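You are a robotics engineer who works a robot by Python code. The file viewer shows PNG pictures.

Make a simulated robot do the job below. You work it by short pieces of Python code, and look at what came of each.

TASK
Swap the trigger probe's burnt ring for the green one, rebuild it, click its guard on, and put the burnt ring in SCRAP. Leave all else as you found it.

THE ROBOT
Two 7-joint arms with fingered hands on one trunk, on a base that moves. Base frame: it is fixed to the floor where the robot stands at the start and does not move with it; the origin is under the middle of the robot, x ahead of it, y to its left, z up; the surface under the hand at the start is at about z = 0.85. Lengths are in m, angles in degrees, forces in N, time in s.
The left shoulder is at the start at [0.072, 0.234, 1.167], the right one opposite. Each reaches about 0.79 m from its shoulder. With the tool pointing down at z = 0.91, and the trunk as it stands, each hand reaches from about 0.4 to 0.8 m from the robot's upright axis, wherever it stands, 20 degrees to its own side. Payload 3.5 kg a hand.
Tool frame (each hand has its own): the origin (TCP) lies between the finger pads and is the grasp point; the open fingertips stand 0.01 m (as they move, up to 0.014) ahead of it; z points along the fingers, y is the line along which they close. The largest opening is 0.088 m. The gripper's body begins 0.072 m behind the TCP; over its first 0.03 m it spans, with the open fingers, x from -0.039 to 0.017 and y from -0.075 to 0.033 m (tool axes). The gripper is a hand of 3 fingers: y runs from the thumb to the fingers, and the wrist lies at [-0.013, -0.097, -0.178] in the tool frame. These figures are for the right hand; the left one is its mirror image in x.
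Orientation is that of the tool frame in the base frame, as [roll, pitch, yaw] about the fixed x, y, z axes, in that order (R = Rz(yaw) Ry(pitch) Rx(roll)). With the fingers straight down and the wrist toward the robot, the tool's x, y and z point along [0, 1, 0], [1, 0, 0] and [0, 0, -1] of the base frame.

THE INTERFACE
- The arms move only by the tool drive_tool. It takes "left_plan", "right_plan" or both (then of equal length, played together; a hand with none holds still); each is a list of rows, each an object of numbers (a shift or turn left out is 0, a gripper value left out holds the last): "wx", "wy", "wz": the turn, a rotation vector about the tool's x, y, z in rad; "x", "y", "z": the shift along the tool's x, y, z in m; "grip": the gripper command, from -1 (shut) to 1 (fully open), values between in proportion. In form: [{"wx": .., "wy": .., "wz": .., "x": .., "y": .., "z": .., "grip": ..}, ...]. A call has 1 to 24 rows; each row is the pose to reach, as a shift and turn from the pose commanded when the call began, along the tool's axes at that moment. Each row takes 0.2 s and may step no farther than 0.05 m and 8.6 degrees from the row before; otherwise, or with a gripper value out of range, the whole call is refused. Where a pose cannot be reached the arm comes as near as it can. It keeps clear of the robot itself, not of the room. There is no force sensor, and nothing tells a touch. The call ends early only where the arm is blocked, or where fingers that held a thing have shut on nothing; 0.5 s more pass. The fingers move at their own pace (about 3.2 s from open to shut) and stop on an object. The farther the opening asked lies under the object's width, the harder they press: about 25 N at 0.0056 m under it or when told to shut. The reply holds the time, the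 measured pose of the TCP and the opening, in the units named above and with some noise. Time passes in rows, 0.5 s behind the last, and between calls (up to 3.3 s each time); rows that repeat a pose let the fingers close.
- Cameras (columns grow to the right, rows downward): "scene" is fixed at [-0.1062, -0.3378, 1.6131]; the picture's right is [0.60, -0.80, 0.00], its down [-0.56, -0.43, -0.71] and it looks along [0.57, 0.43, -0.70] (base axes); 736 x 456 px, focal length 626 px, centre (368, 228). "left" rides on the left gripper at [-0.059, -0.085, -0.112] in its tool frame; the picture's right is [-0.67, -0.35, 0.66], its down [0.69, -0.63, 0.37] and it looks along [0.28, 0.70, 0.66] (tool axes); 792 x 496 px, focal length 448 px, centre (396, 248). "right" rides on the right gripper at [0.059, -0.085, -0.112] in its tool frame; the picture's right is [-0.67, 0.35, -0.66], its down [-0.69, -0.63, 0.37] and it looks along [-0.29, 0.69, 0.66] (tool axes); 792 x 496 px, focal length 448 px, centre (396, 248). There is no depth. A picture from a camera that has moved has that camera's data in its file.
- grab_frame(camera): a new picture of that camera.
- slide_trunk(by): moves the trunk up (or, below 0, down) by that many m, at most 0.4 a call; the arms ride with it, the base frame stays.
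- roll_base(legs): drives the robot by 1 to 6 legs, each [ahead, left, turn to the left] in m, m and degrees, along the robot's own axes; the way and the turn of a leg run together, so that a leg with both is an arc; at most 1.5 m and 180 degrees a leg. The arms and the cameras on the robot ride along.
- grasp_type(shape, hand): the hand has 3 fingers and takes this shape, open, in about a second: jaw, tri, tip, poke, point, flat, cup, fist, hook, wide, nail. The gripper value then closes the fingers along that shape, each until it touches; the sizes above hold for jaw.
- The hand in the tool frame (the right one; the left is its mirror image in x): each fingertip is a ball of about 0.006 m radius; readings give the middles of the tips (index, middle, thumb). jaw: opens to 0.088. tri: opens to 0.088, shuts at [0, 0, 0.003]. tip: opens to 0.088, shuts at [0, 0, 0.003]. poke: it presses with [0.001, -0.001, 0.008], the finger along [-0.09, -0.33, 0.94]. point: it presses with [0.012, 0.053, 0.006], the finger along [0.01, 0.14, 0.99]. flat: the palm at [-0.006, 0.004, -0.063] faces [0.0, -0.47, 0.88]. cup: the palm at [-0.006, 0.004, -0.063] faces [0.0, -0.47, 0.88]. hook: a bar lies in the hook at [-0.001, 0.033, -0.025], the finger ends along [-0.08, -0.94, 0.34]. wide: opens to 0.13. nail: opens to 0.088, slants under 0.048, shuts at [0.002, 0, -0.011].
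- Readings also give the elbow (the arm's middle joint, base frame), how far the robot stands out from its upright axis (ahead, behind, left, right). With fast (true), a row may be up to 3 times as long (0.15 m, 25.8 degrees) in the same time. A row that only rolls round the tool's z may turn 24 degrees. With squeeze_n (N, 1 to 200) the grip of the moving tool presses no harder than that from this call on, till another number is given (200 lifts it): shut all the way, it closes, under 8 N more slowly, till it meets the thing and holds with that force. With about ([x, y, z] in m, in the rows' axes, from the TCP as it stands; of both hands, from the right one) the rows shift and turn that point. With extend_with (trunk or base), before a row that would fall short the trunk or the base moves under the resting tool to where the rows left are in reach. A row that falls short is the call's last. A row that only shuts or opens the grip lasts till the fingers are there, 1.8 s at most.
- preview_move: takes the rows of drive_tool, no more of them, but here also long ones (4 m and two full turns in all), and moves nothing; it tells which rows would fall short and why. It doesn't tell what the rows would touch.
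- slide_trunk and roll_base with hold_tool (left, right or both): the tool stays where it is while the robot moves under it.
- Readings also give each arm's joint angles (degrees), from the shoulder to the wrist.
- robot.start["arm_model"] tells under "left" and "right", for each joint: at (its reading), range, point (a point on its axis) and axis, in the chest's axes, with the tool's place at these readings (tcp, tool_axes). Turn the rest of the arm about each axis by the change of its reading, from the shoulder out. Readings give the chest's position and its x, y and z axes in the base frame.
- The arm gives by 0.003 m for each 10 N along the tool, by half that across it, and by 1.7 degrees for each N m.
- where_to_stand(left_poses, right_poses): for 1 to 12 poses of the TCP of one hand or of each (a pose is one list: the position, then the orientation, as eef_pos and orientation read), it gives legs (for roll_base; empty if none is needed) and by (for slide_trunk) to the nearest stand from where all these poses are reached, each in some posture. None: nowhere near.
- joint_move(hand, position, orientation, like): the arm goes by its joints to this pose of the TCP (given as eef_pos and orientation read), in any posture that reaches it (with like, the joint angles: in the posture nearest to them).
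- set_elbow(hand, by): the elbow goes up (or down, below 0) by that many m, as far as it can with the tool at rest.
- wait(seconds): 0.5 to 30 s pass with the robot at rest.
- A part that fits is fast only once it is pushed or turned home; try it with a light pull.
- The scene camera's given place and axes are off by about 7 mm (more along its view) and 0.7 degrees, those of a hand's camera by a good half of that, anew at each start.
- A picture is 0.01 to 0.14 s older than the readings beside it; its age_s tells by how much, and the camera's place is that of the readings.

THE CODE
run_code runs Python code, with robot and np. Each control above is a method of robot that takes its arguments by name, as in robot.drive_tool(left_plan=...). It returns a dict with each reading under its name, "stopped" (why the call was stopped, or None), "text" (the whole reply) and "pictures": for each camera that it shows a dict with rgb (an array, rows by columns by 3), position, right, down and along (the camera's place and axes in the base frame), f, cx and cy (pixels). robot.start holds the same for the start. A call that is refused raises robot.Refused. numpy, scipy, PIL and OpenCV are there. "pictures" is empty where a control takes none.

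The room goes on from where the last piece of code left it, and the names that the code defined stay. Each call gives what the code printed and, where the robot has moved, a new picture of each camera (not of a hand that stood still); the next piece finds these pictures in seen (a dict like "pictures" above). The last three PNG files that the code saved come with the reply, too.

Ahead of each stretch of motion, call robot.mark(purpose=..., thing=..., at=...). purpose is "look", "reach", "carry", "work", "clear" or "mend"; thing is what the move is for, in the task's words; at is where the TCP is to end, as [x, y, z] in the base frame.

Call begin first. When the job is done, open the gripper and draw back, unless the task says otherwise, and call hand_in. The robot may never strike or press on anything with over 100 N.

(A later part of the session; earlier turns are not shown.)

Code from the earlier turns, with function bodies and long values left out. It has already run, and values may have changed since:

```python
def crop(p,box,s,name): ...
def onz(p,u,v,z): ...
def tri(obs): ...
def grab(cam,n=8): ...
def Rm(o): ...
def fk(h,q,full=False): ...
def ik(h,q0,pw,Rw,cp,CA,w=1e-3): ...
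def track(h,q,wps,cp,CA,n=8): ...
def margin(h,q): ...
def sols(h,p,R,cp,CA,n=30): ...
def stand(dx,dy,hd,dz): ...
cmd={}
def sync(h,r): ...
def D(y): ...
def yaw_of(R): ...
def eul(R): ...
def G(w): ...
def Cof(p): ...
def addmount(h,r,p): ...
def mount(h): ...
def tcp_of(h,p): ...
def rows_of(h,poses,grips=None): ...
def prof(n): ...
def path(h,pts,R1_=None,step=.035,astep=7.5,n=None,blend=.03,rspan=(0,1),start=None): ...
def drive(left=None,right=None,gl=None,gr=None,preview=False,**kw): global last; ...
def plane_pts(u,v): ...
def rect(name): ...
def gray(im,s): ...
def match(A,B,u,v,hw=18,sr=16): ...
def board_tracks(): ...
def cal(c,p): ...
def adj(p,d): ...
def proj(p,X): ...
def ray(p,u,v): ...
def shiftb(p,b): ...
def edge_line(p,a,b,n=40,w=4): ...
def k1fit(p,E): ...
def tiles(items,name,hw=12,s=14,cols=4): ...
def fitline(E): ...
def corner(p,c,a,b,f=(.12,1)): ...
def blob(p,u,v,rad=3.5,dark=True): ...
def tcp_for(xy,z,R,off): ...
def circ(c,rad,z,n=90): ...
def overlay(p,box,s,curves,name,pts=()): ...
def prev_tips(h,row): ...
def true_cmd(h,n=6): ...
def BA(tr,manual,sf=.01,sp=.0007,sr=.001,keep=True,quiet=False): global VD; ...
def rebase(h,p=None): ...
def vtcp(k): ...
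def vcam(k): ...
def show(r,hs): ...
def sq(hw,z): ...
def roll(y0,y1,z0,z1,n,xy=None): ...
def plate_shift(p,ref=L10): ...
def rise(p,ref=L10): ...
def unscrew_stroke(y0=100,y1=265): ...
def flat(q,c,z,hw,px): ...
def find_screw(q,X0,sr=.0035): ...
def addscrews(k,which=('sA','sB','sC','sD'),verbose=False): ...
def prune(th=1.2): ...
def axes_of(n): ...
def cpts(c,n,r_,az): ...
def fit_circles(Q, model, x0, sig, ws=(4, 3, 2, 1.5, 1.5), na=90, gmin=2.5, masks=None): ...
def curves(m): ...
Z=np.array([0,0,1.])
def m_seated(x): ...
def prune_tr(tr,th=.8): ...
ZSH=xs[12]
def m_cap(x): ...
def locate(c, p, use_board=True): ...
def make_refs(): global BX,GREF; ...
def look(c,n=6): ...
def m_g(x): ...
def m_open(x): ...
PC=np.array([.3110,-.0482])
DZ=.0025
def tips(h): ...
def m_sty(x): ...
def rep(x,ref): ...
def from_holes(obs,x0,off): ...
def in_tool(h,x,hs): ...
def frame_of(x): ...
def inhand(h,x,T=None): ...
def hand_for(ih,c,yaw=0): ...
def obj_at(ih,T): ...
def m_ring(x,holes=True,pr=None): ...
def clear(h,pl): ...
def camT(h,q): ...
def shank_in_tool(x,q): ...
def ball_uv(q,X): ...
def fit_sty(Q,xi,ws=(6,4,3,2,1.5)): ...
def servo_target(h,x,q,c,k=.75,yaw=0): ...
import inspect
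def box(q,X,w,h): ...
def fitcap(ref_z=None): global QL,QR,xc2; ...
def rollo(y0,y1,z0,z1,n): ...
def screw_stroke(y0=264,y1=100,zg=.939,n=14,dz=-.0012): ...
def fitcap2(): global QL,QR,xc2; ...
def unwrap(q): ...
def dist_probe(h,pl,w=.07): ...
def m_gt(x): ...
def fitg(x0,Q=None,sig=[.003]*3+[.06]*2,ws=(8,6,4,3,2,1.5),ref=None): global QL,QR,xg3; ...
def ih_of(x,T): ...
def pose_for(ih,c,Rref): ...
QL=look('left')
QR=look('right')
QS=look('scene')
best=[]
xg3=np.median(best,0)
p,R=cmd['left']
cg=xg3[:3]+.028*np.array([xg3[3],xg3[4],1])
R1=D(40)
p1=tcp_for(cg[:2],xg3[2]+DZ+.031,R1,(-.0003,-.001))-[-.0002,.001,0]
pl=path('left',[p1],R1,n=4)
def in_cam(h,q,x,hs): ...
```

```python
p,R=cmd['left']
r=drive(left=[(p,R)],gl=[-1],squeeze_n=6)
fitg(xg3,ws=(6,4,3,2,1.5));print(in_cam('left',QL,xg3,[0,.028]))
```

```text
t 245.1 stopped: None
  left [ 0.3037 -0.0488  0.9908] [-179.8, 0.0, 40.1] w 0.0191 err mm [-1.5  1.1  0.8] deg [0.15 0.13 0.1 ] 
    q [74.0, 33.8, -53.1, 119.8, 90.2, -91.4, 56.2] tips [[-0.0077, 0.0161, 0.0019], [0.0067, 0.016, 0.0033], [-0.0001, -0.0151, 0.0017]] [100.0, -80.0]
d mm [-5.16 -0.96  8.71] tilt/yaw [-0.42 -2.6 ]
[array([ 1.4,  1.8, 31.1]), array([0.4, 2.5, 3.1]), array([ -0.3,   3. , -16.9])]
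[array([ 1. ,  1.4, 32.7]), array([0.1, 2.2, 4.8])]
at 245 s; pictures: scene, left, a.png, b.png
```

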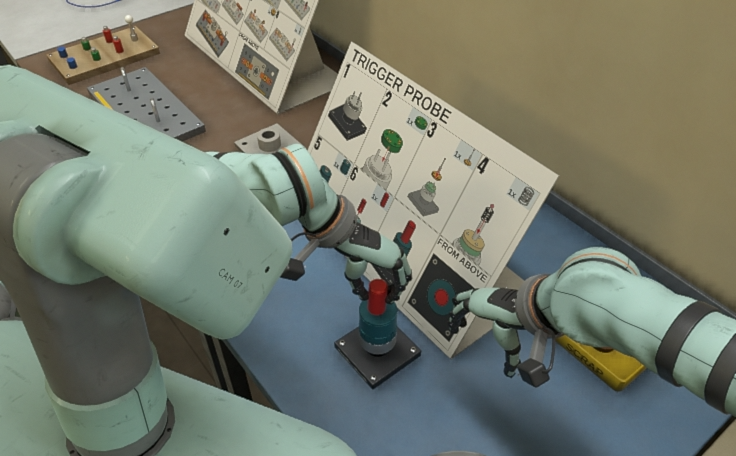

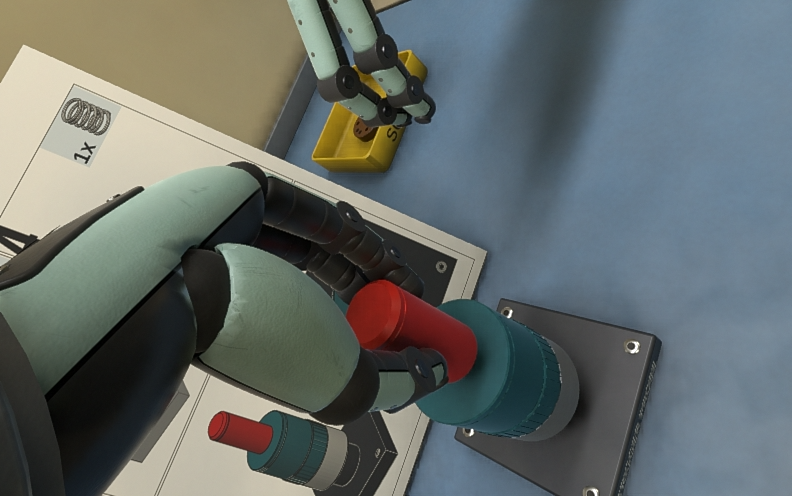

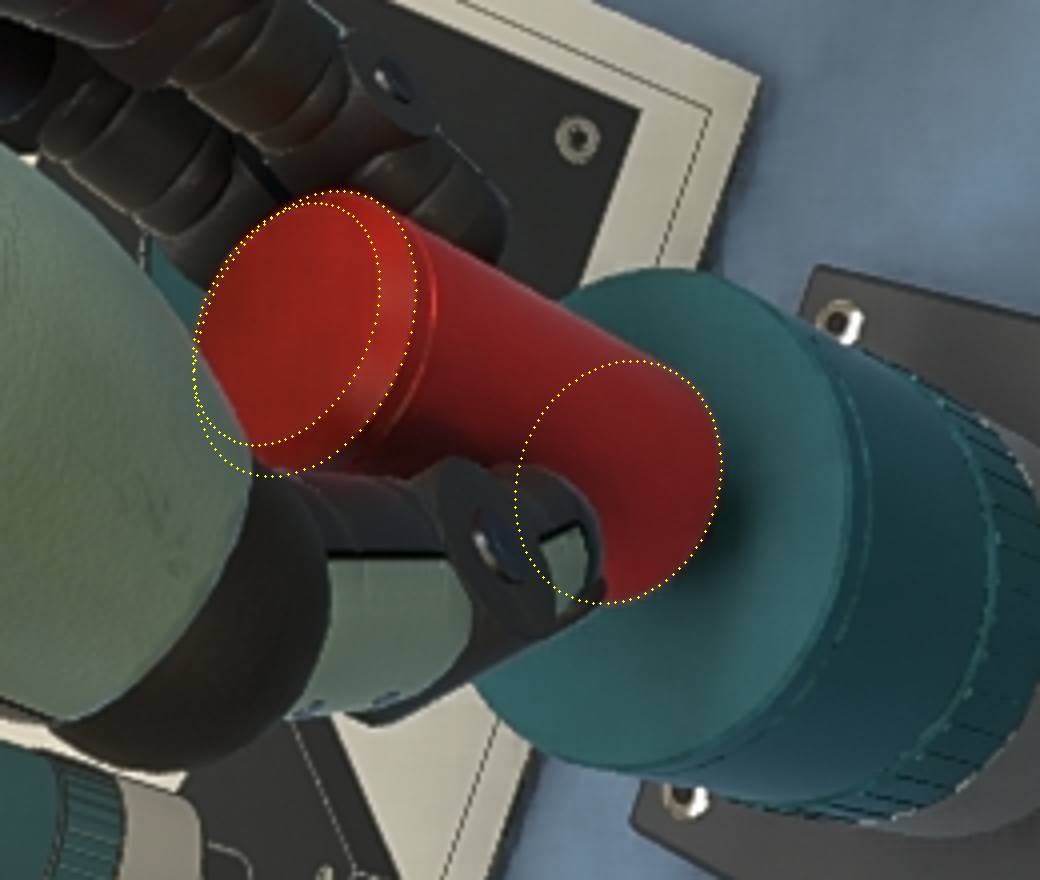

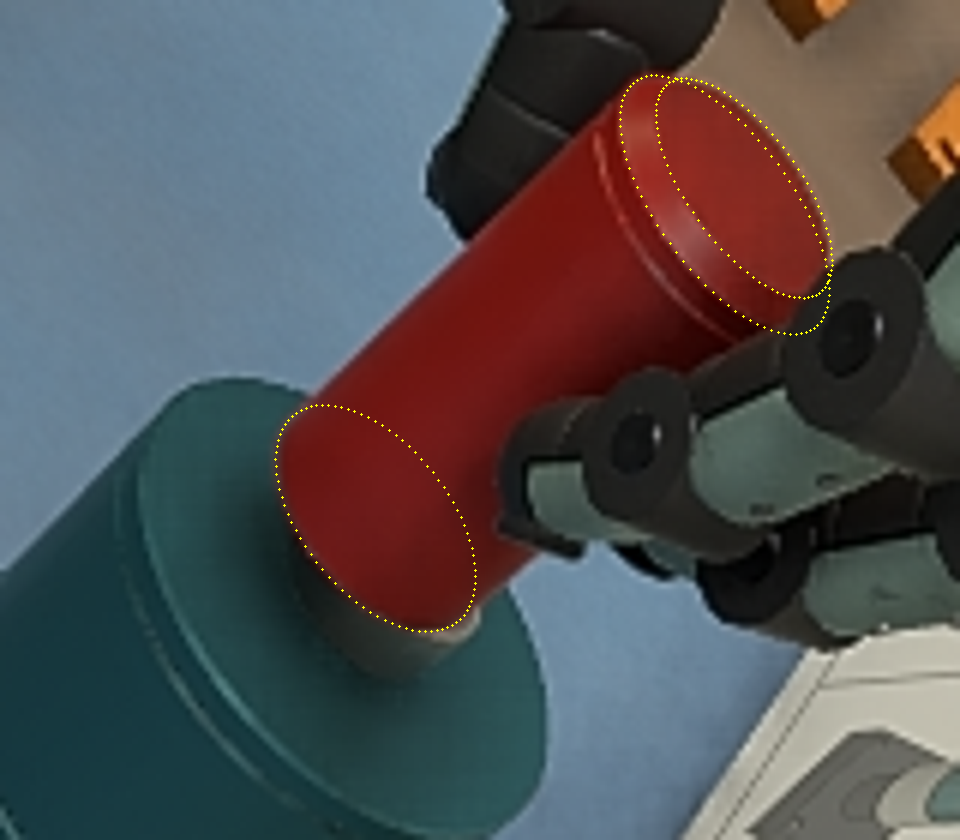

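```python
def capref():
    res=fit_circles([QL,QR],lambda x:[c for i,c in enumerate(m_cap(x)) if i in (2,4,5)],np.r_[PC,ZSH,0,0],[.002]*3+[.002]*2,ws=(4,3,2,1.5))
    x=res[0] if isinstance(res,tuple) else res
    print('cap',np.round((x[:3]-np.r_[PC,ZSH])*1e3,2),' guard rel cap top',np.round((xg3[:3]-x[:3]-[0,0,.0472])*1e3,2));return x
xcr=capref()
ihg=ih_of(xg3,cmd['left'])
pT,RT=pose_for(ihg,np.r_[xcr[:2],.9587],cmd['left'][1]);print(pT,eul(RT))
p=cmd['left'][0]
robot.mark(purpose='mend',thing='guard',at=[float(pT[0]),float(pT[1]),.983])
pl=path('left',[p+(pT-p)*.3+[0,0,.0012],pT],RT,n=3)
r=drive(left=pl)
fitg(np.r_[PC,.9587,0,0]);xcr=capref()
```

```text
cap [ 0.29  0.16 -0.1 ]  guard rel cap top [-5.46 -1.13  8.81]
[ 0.3109 -0.0473  0.9915] [178.28   1.98  39.97]
t 246.0 stopped: None
  left [ 0.3098 -0.0448  0.9911] [178.5, 1.8, 40.0] w 0.0183 err mm [-1.1  2.5 -0.4] deg [0.29 0.   0.02] 
    q [72.1, 34.3, -51.4, 118.9, 90.0, -89.0, 53.1] tips [[-0.0077, 0.0161, 0.005], [0.0067, 0.016, 0.0033], [-0.0006, -0.0146, 0.003]] [100.0, -80.0]
d mm [1.77 1.21 9.33] tilt/yaw [-1.05 -0.54]
[array([ 1.8,  2.8, 30.8]), array([0.4, 3.4, 2.9]), array([ -0.6,   3.8, -17.1])]
cap [ 0.24  0.33 -0.05]  guard rel cap top [1.52 0.88 9.37]
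at 246 s; pictures: scene, left, a.png, b.png
```

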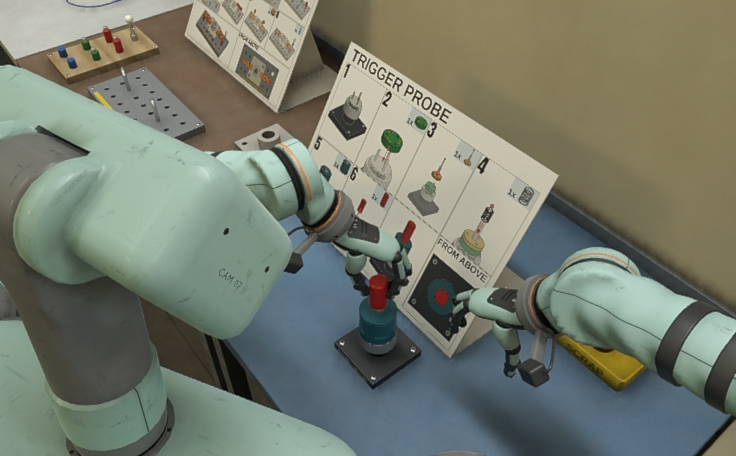

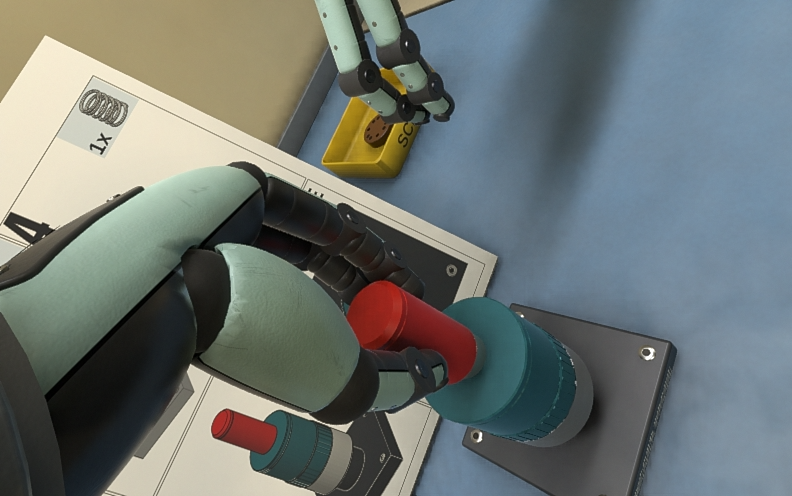

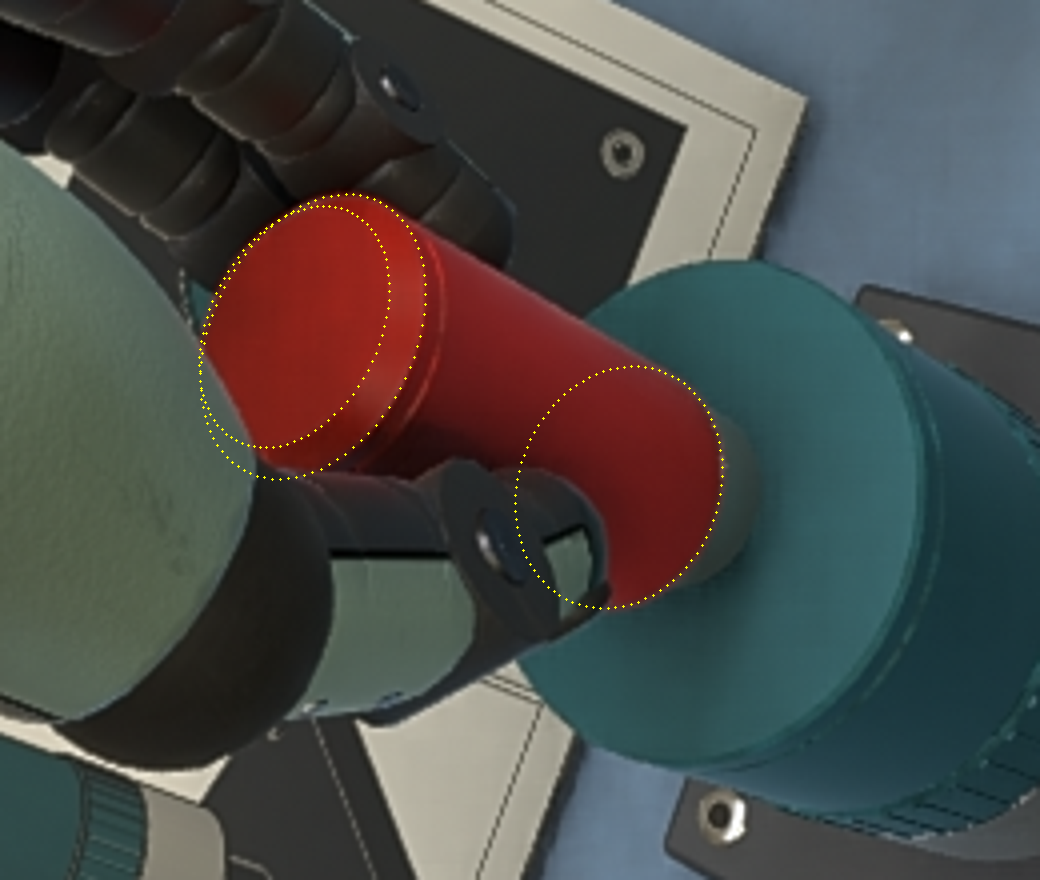

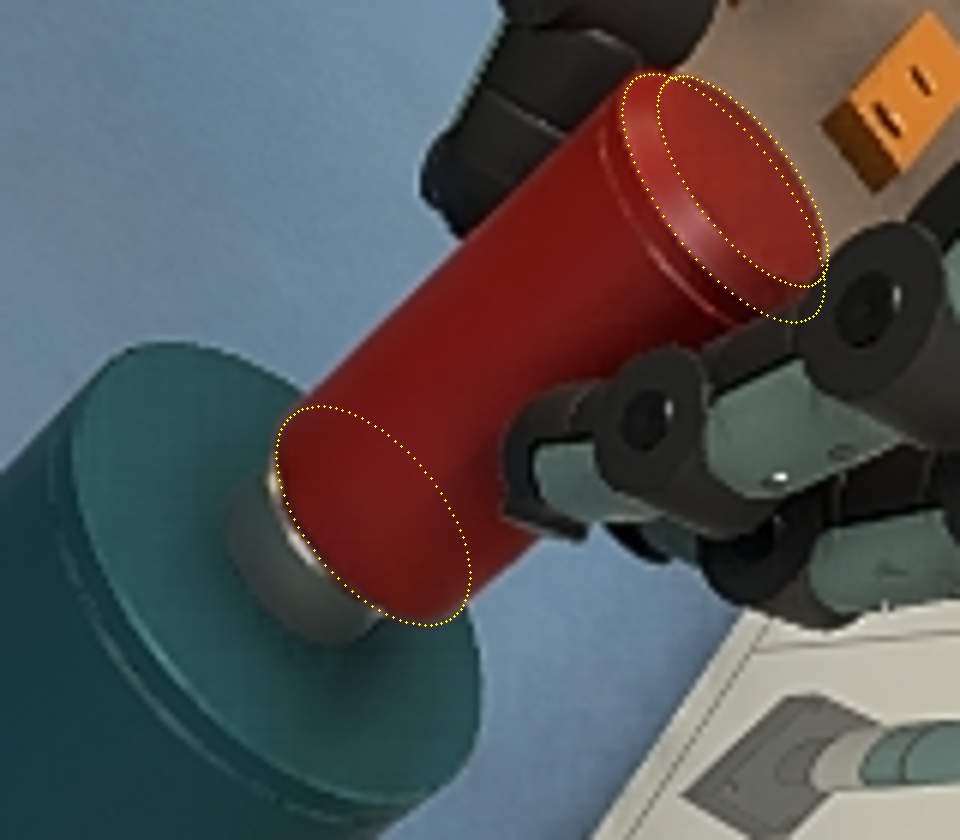

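```python
ihg=ih_of(xg3,cmd['left'])
tgt=xg3[:3].copy();tgt[:2]+=.75*(xcr[:2]-xg3[:2]);tgt[2]-=.0003
pT,RT=pose_for(ihg,tgt,cmd['left'][1])
r=drive(left=path('left',[pT],RT,n=2))
fitg(tgt.tolist()+[0,0] and np.r_[tgt,0,0]);xcr=capref()
```

```text
t 246.7 stopped: None
  left [ 0.3103 -0.0466  0.99  ] [178.6, 3.3, 39.9] w 0.0184 err mm [-0.1  1.  -1.2] deg [-0.06  0.17 -0.09] 
    q [71.8, 34.2, -51.2, 118.1, 91.1, -88.4, 52.7] tips [[-0.0077, 0.0161, 0.005], [0.0067, 0.016, 0.0033], [-0.0006, -0.0146, 0.003]] [100.0, -110.0]
d mm [ 0.37 -0.6   8.32] tilt/yaw [0.38 0.29]
[array([ 1.2,  1.6, 30.7]), array([-0.2,  2.3,  2.7]), array([ -1.2,   2.8, -17.2])]
cap [ 0.32  0.15 -0.13]  guard rel cap top [ 0.05 -0.75  8.45]
at 247 s; pictures: scene, a.png, b.png
```

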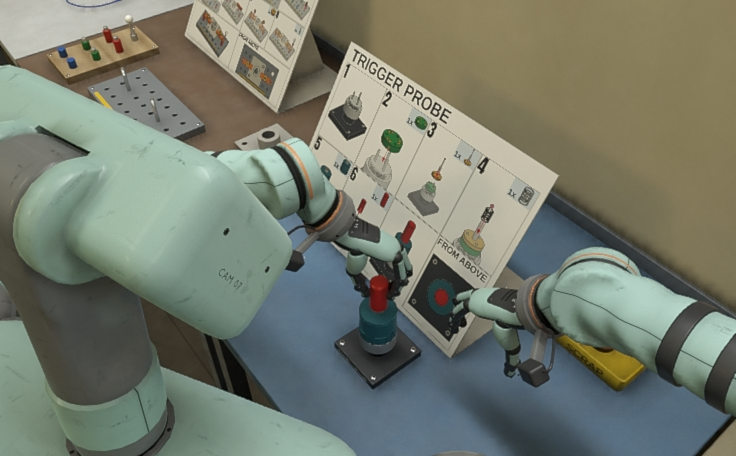

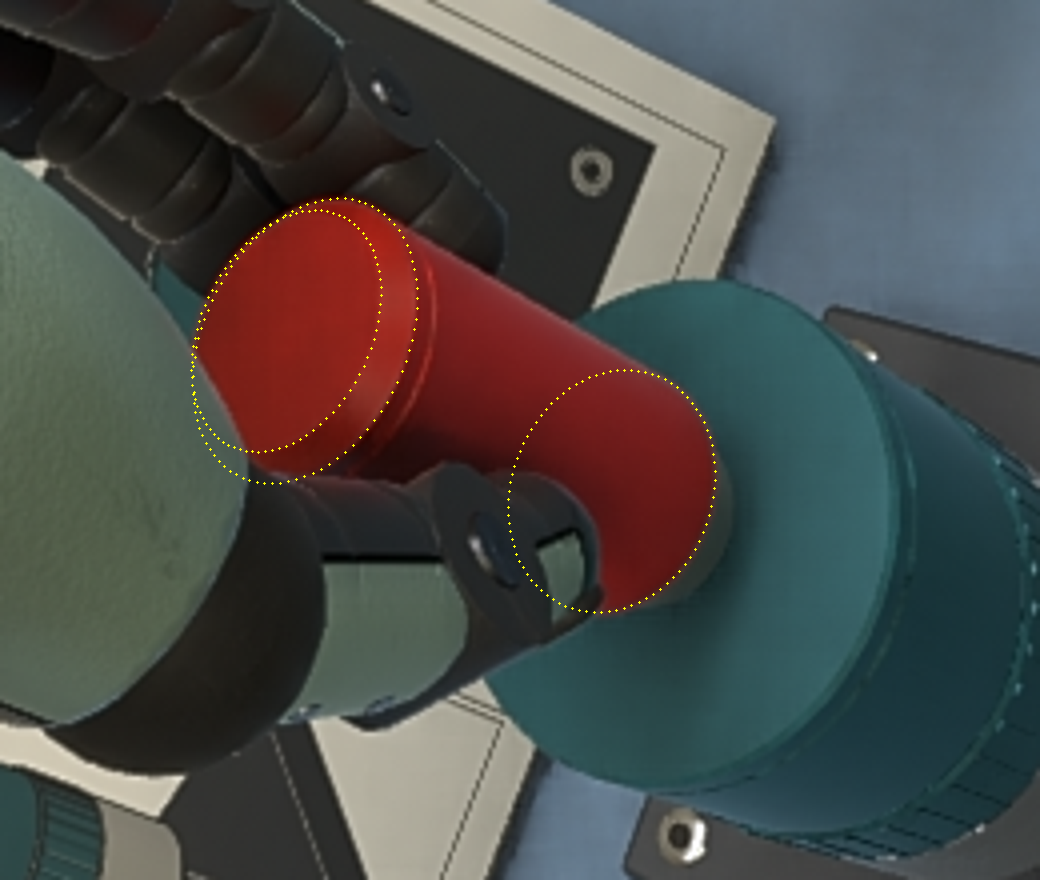

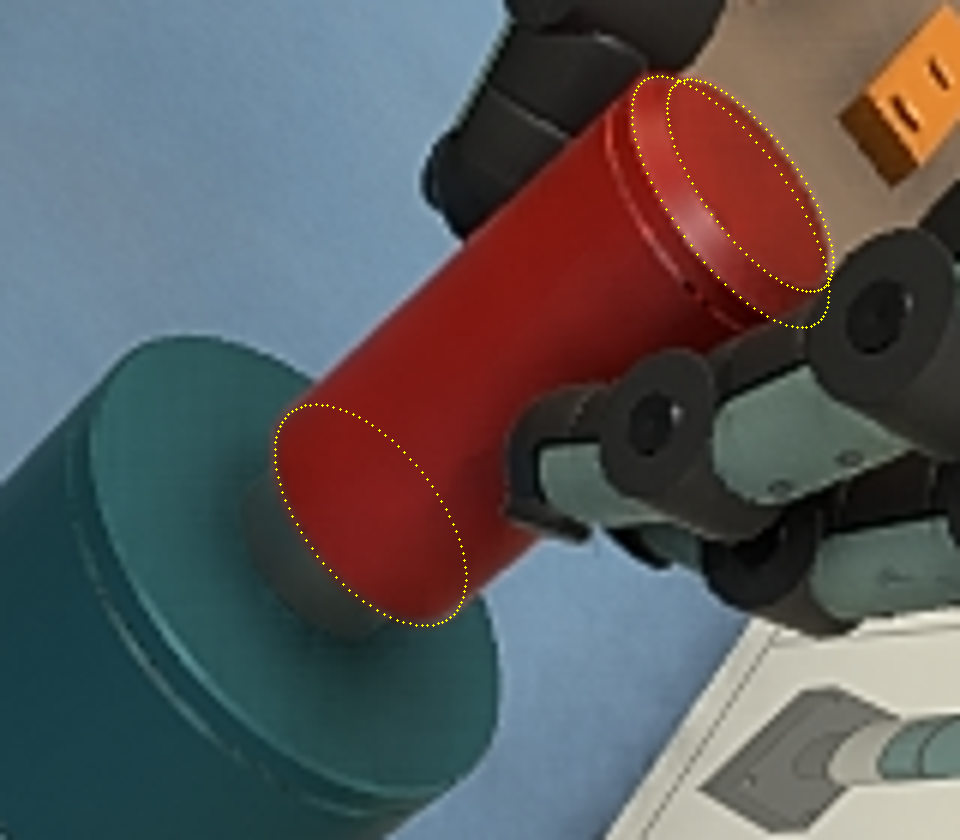

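```python
p,R=cmd['left']
r=drive(left=[(p+[0,.0005,-.0002],R),(p+[0,.0005,-.0015],R),(p+[0,.0005,-.003],R)])
fitg(np.r_[xg3[:2],xg3[2]-.002,0,0]);xcr=capref()
```

```text
t 247.4 stopped: None
  left [ 0.3101 -0.0475  0.9881] [178.6, 3.3, 40.0] w 0.0184 err mm [-0.3 -0.4 -0.1] deg [-0.06  0.17  0.01] 
    q [71.6, 34.3, -51.2, 118.1, 90.8, -88.2, 52.4] tips [[-0.008, 0.0154, 0.0032], [0.0067, 0.016, 0.0033], [-0.0006, -0.0146, 0.003]] [100.0, -110.0]
d mm [0.37 0.27 7.87] tilt/yaw [0.84 0.64]
[array([ 2.4,  0.4, 29.2]), array([1.3, 1.1, 1.2]), array([  0.5,   1.7, -18.8])]
cap [ 0.13 -0.03 -0.11]  guard rel cap top [0.25 0.29 7.98]
at 247 s; pictures: scene, a.png, b.png
```

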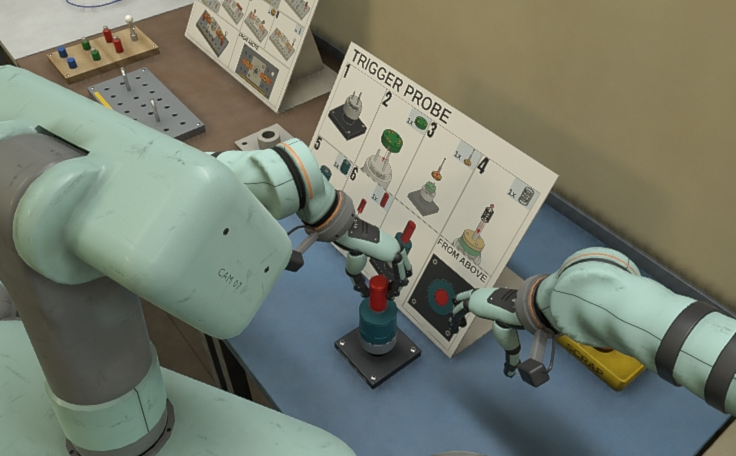

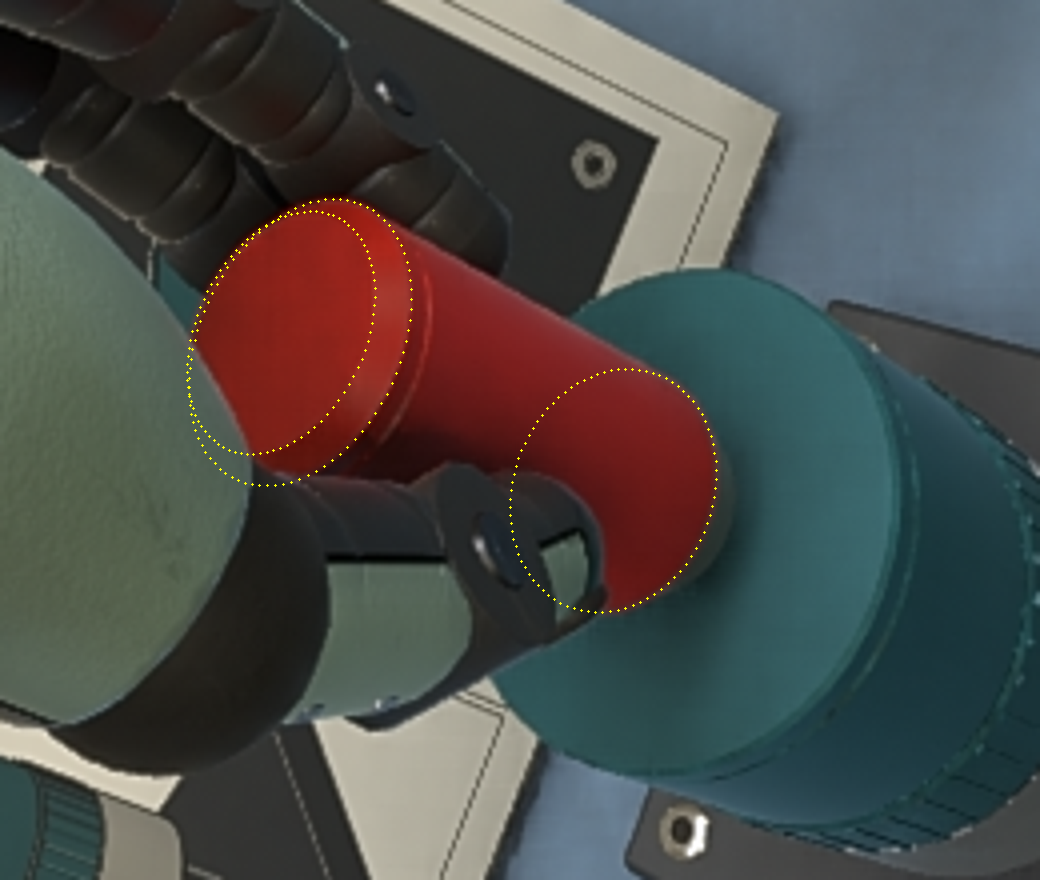

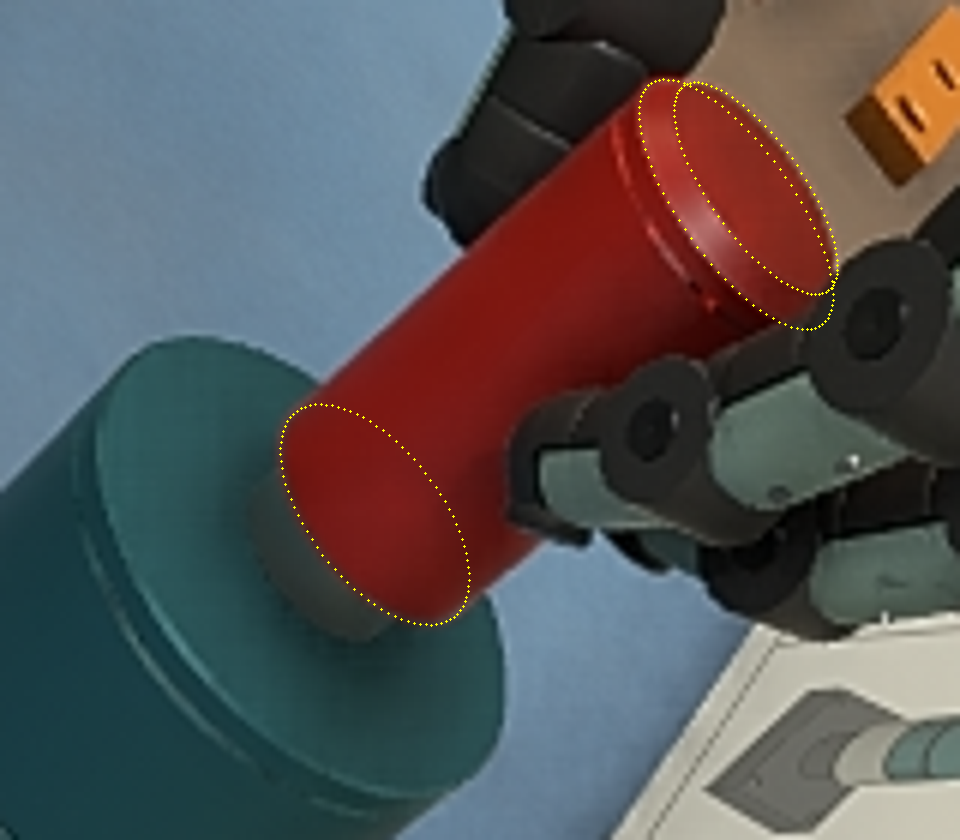

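```python
def relfit(n=10):
    global QL,QR,xg3
    QL=look('left',n);QR=look('right',n)
    res=fit_circles([QL,QR],m_gt,xg3,[.003]*3+[.06]*2,ws=(3,2,1.5,1.5));xg3=res[0] if isinstance(res,tuple) else res
    res=fit_circles([QL,QR],lambda x:[c for i,c in enumerate(m_cap(x)) if i in (2,4,5)],np.r_[PC,ZSH,0,0],[.002]*3+[.001]*2,ws=(3,2,1.5));x=res[0] if isinstance(res,tuple) else res
    print(np.round((xg3[:3]-x[:3]-[0,0,.0472])*1e3,2),np.round(np.degrees(xg3[3:]),2));return x
for k in range(3):xcr=relfit()
def bright(q,g=1.8):
    q2=dict(q);q2['rgb']=np.clip(q['rgb']*g,0,255).astype(np.uint8);return q2
cs=[(xcr[:3]+[0,0,.0472],Z,.009,''),(xcr[:3]+[0,0,.0472+.008],Z,.0119,''),(xcr[:3]+[0,0,.0469],Z,.025,''),(xcr[:3]+[0,0,.0472+.008+.0456],Z,.012,'')]
overlay(bright(QL),box(QL,np.r_[PC,.965],80,65),7,curves(cs),'a.png')
overlay(bright(QR),box(QR,np.r_[PC,.97],70,65),8,curves(cs),'b.png')
```

```text
[0.18 0.19 7.97] [0.85 0.62]
[0.24 0.27 7.99] [0.84 0.61]
[0.53 0.51 7.86] [0.82 0.6 ]
at 247 s; pictures: a.png, b.png
```

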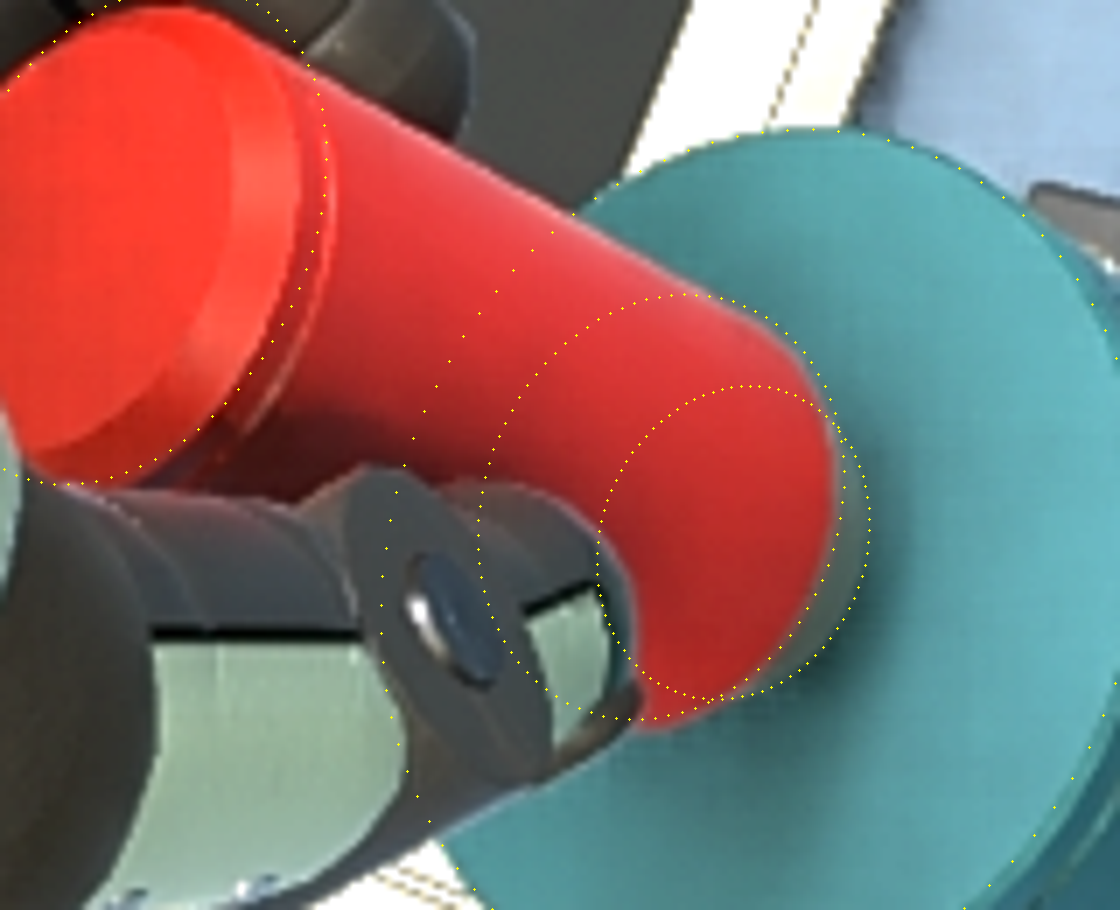

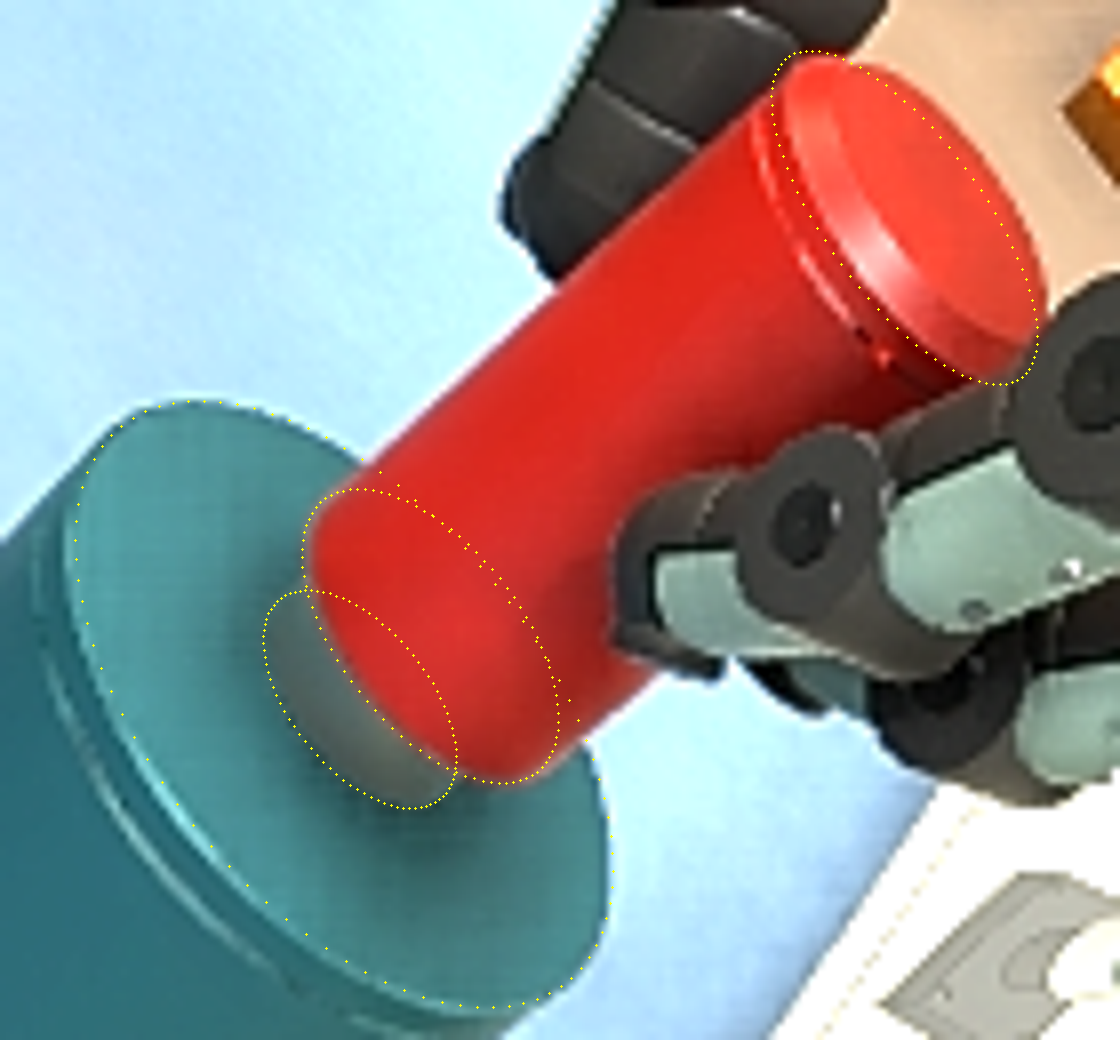

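```python
p,R=cmd['left']
r=drive(left=[(p+[-.0004,-.0004,0],R),(p+[-.0007,-.0007,-.0002],R),(p+[-.0007,-.0007,-.001],R)])
fitg(np.r_[xg3[:2],xg3[2]-.001,0,0]);xcr=relfit();xcr=relfit()
```

```text
t 248.3 stopped: None
  left [ 0.311  -0.0478  0.9857] [178.6, 3.3, 40.0] w 0.0184 err mm [ 1.3 -0.  -1.5] deg [-0.06  0.17  0.01] 
    q [71.4, 34.1, -51.4, 118.1, 90.5, -88.2, 52.5] tips [[-0.0068, 0.0157, 0.0022], [0.0067, 0.016, 0.0033], [-0.0006, -0.0146, 0.003]] [100.0, -110.0]
d mm [-0.09 -0.61  5.37] tilt/yaw [0.87 0.22]
[array([ 1. ,  0. , 29.3]), array([-0.2,  0.9,  1.4]), array([ -1.1,   1.5, -18.6])]
[-0.3  -0.79  5.5 ] [0.87 0.26]
[-0.3  -0.82  5.47] [0.87 0.28]
at 248 s; pictures: scene, a.png, b.png
```

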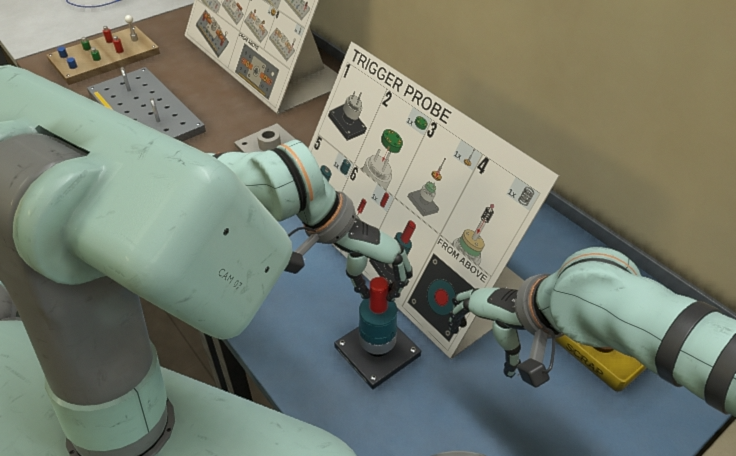

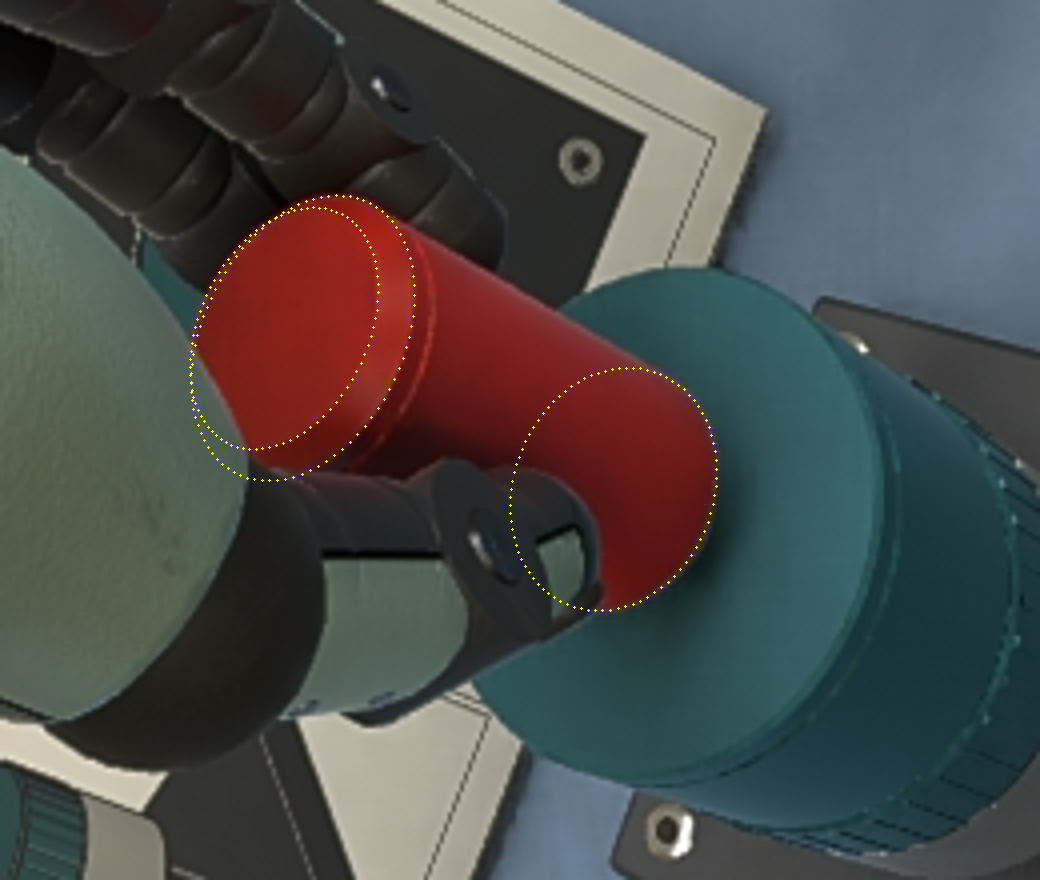

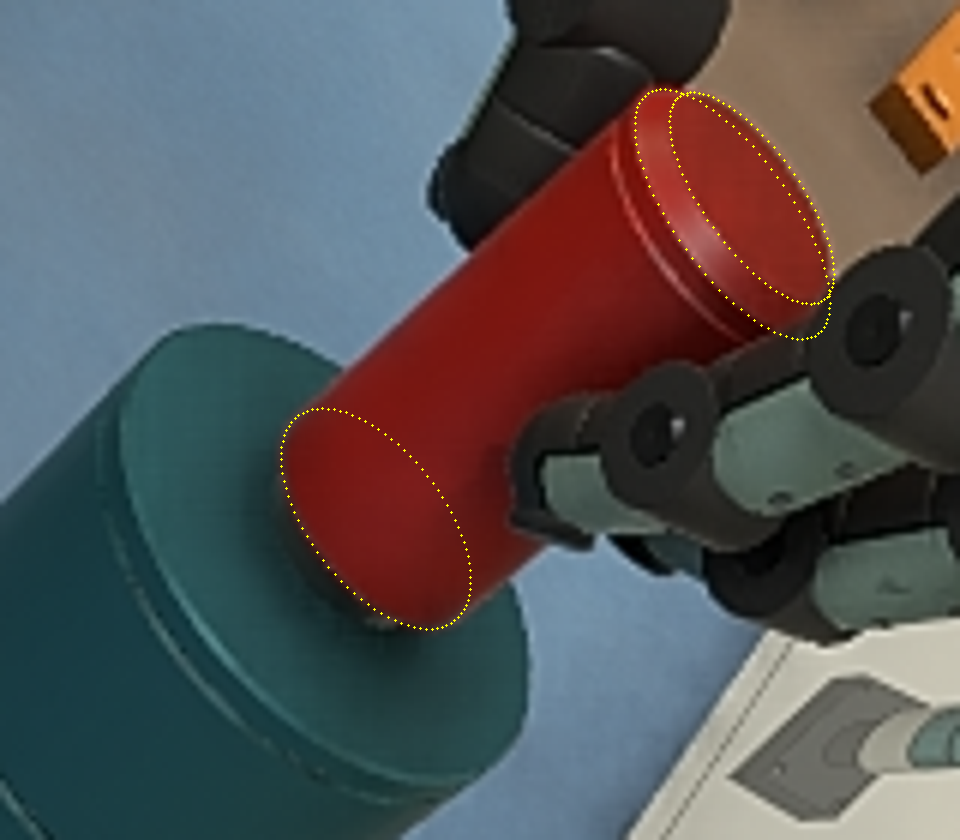

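```python
p,R=cmd['left']
robot.mark(purpose='work',thing='guard (click it on)',at=[float(p[0]),float(p[1]),float(p[2]-.0055)])
r=drive(left=[(p+[-.0001,.0003,-.0075*t],R) for t in (.25,.5,.75,1)],gl=[-1]*4,squeeze_n=12)
fitg(np.r_[xg3[:2],xg3[2]-.003,0,0]);xcr=relfit();print(in_cam('left',QL,xg3,[0,.028]),QL['tcp'][0]-cmd['left'][0])
```

```text
t 249.5 stopped: None
  left [ 0.3089 -0.0473  0.9819] [178.6, 3.3, 39.9] w 0.019 err mm [-0.7  0.2  2.2] deg [-0.06  0.17 -0.09] 
    q [70.6, 34.0, -51.7, 118.2, 89.5, -87.7, 52.1] tips [[-0.007, 0.0154, 0.0034], [0.0084, 0.0151, 0.0017], [-0.0009, -0.0142, 0.002]] [100.0, -80.0]
d mm [-0.37 -0.27  1.47] tilt/yaw [-0.04  0.01]
[array([ 2.3,  1.3, 29.4]), array([0.6, 2. , 1.4]), array([ -0.5,   2.4, -18.5])]
[-0.55 -0.45  1.58] [-0.04  0.01]
[array([ 2.2,  1. , 31.3]), array([0.6, 1.7, 3.3])] [-0.0004  0.0001  0.0016]
at 249 s; pictures: scene, left, a.png, b.png
```

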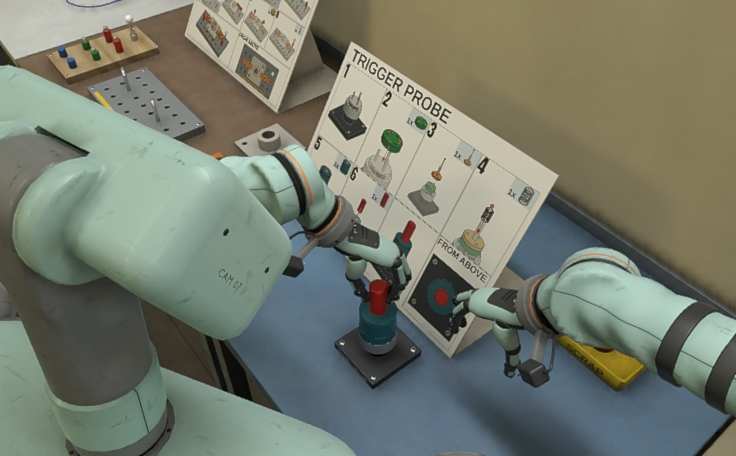

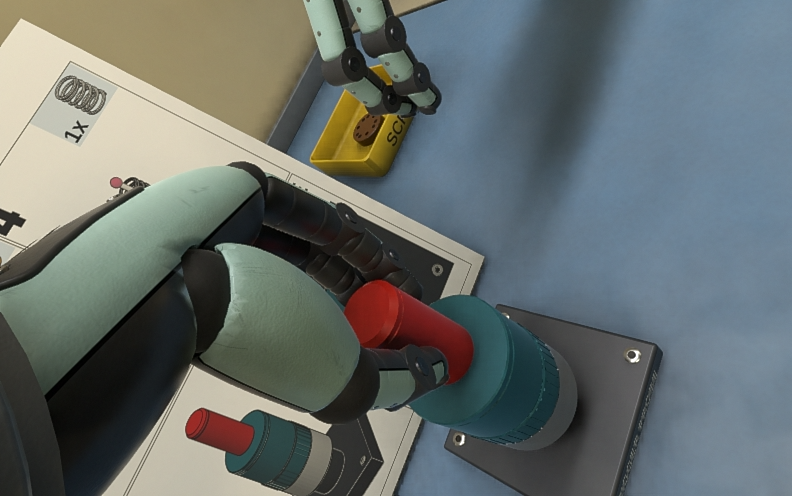

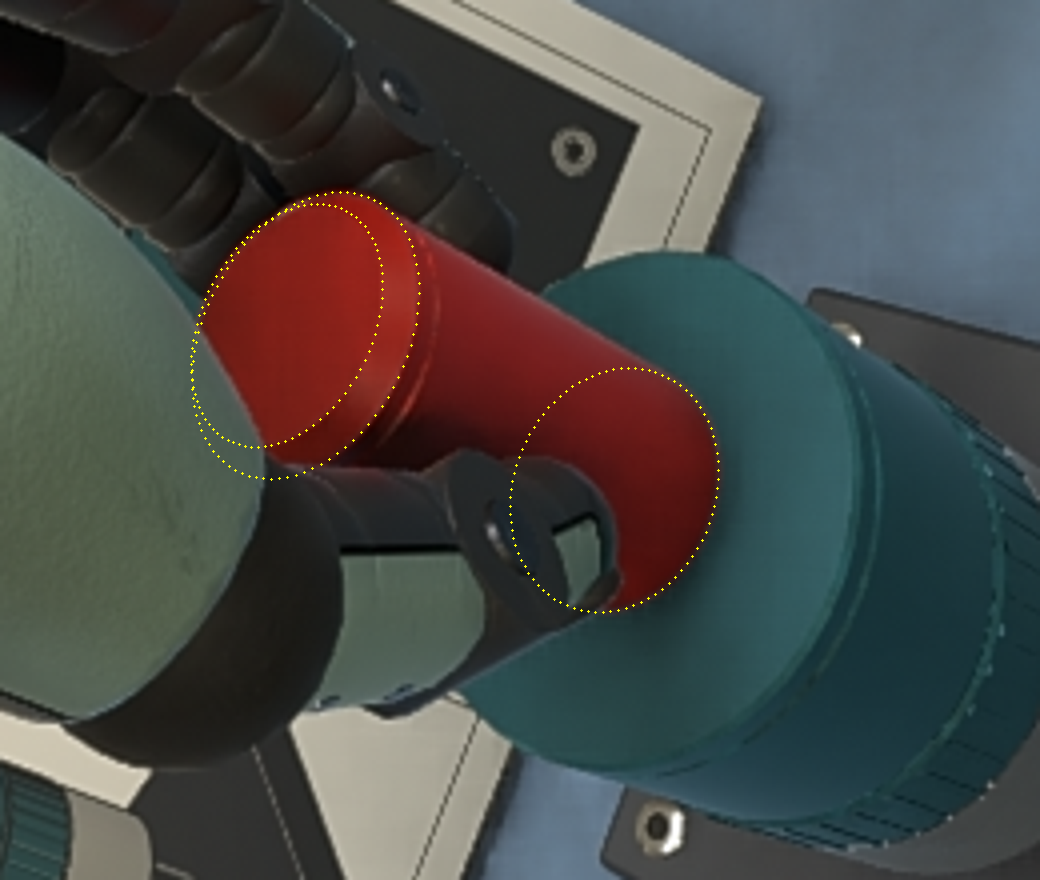

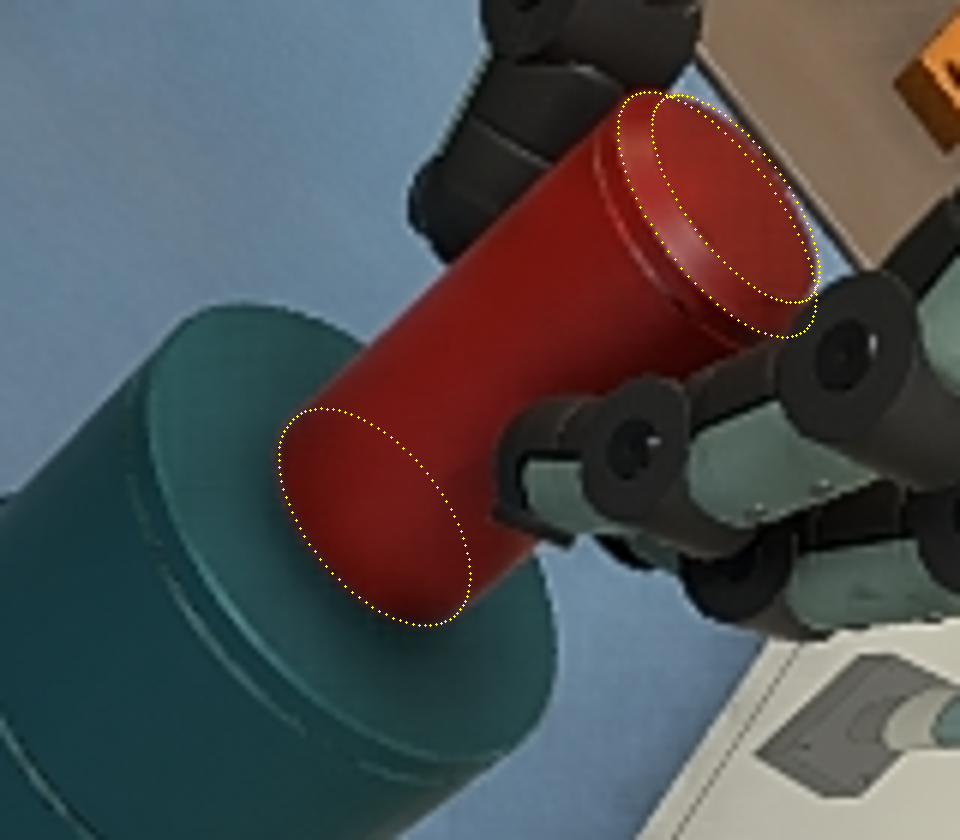

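```python
p,R=cmd['left'];QR_pre=QR
r=drive(left=[(p+[0,0,-.003*t],R) for t in (.5,1)],gl=[-1]*2,squeeze_n=18)
fitg(np.r_[xg3[:2],xg3[2]-.0005,0,0],ws=(4,3,2,1.5));xcr=relfit();print(in_cam('left',QL,xg3,[0,.028]),QL['tcp'][0]-cmd['left'][0])
```

```text
t 250.0 stopped: None
  left [ 0.3089 -0.0471  0.9797] [178.4, 3.3, 39.9] w 0.018 err mm [-0.7  0.4  3. ] deg [-0.21  0.04 -0.07] 
    q [70.4, 33.9, -51.8, 118.2, 89.2, -87.6, 52.0] tips [[-0.0071, 0.0138, 0.0037], [0.0079, 0.0152, 0.0032], [-0.0009, -0.0142, 0.002]] [110.0, -80.0]
d mm [-0.28 -0.3   1.26] tilt/yaw [-0.34 -0.89]
[array([ 2.1,  1.5, 27.4]), array([ 0.1,  2.5, -0.5]), array([ -1.4,   3.2, -20.4])]
[-0.47 -0.47  1.36] [-0.34 -0.89]
[array([ 2.5,  0.9, 30.5]), array([0.5, 2. , 2.6])] [-0.0006 -0.0001  0.0036]
at 250 s; pictures: scene, a.png, b.png
```

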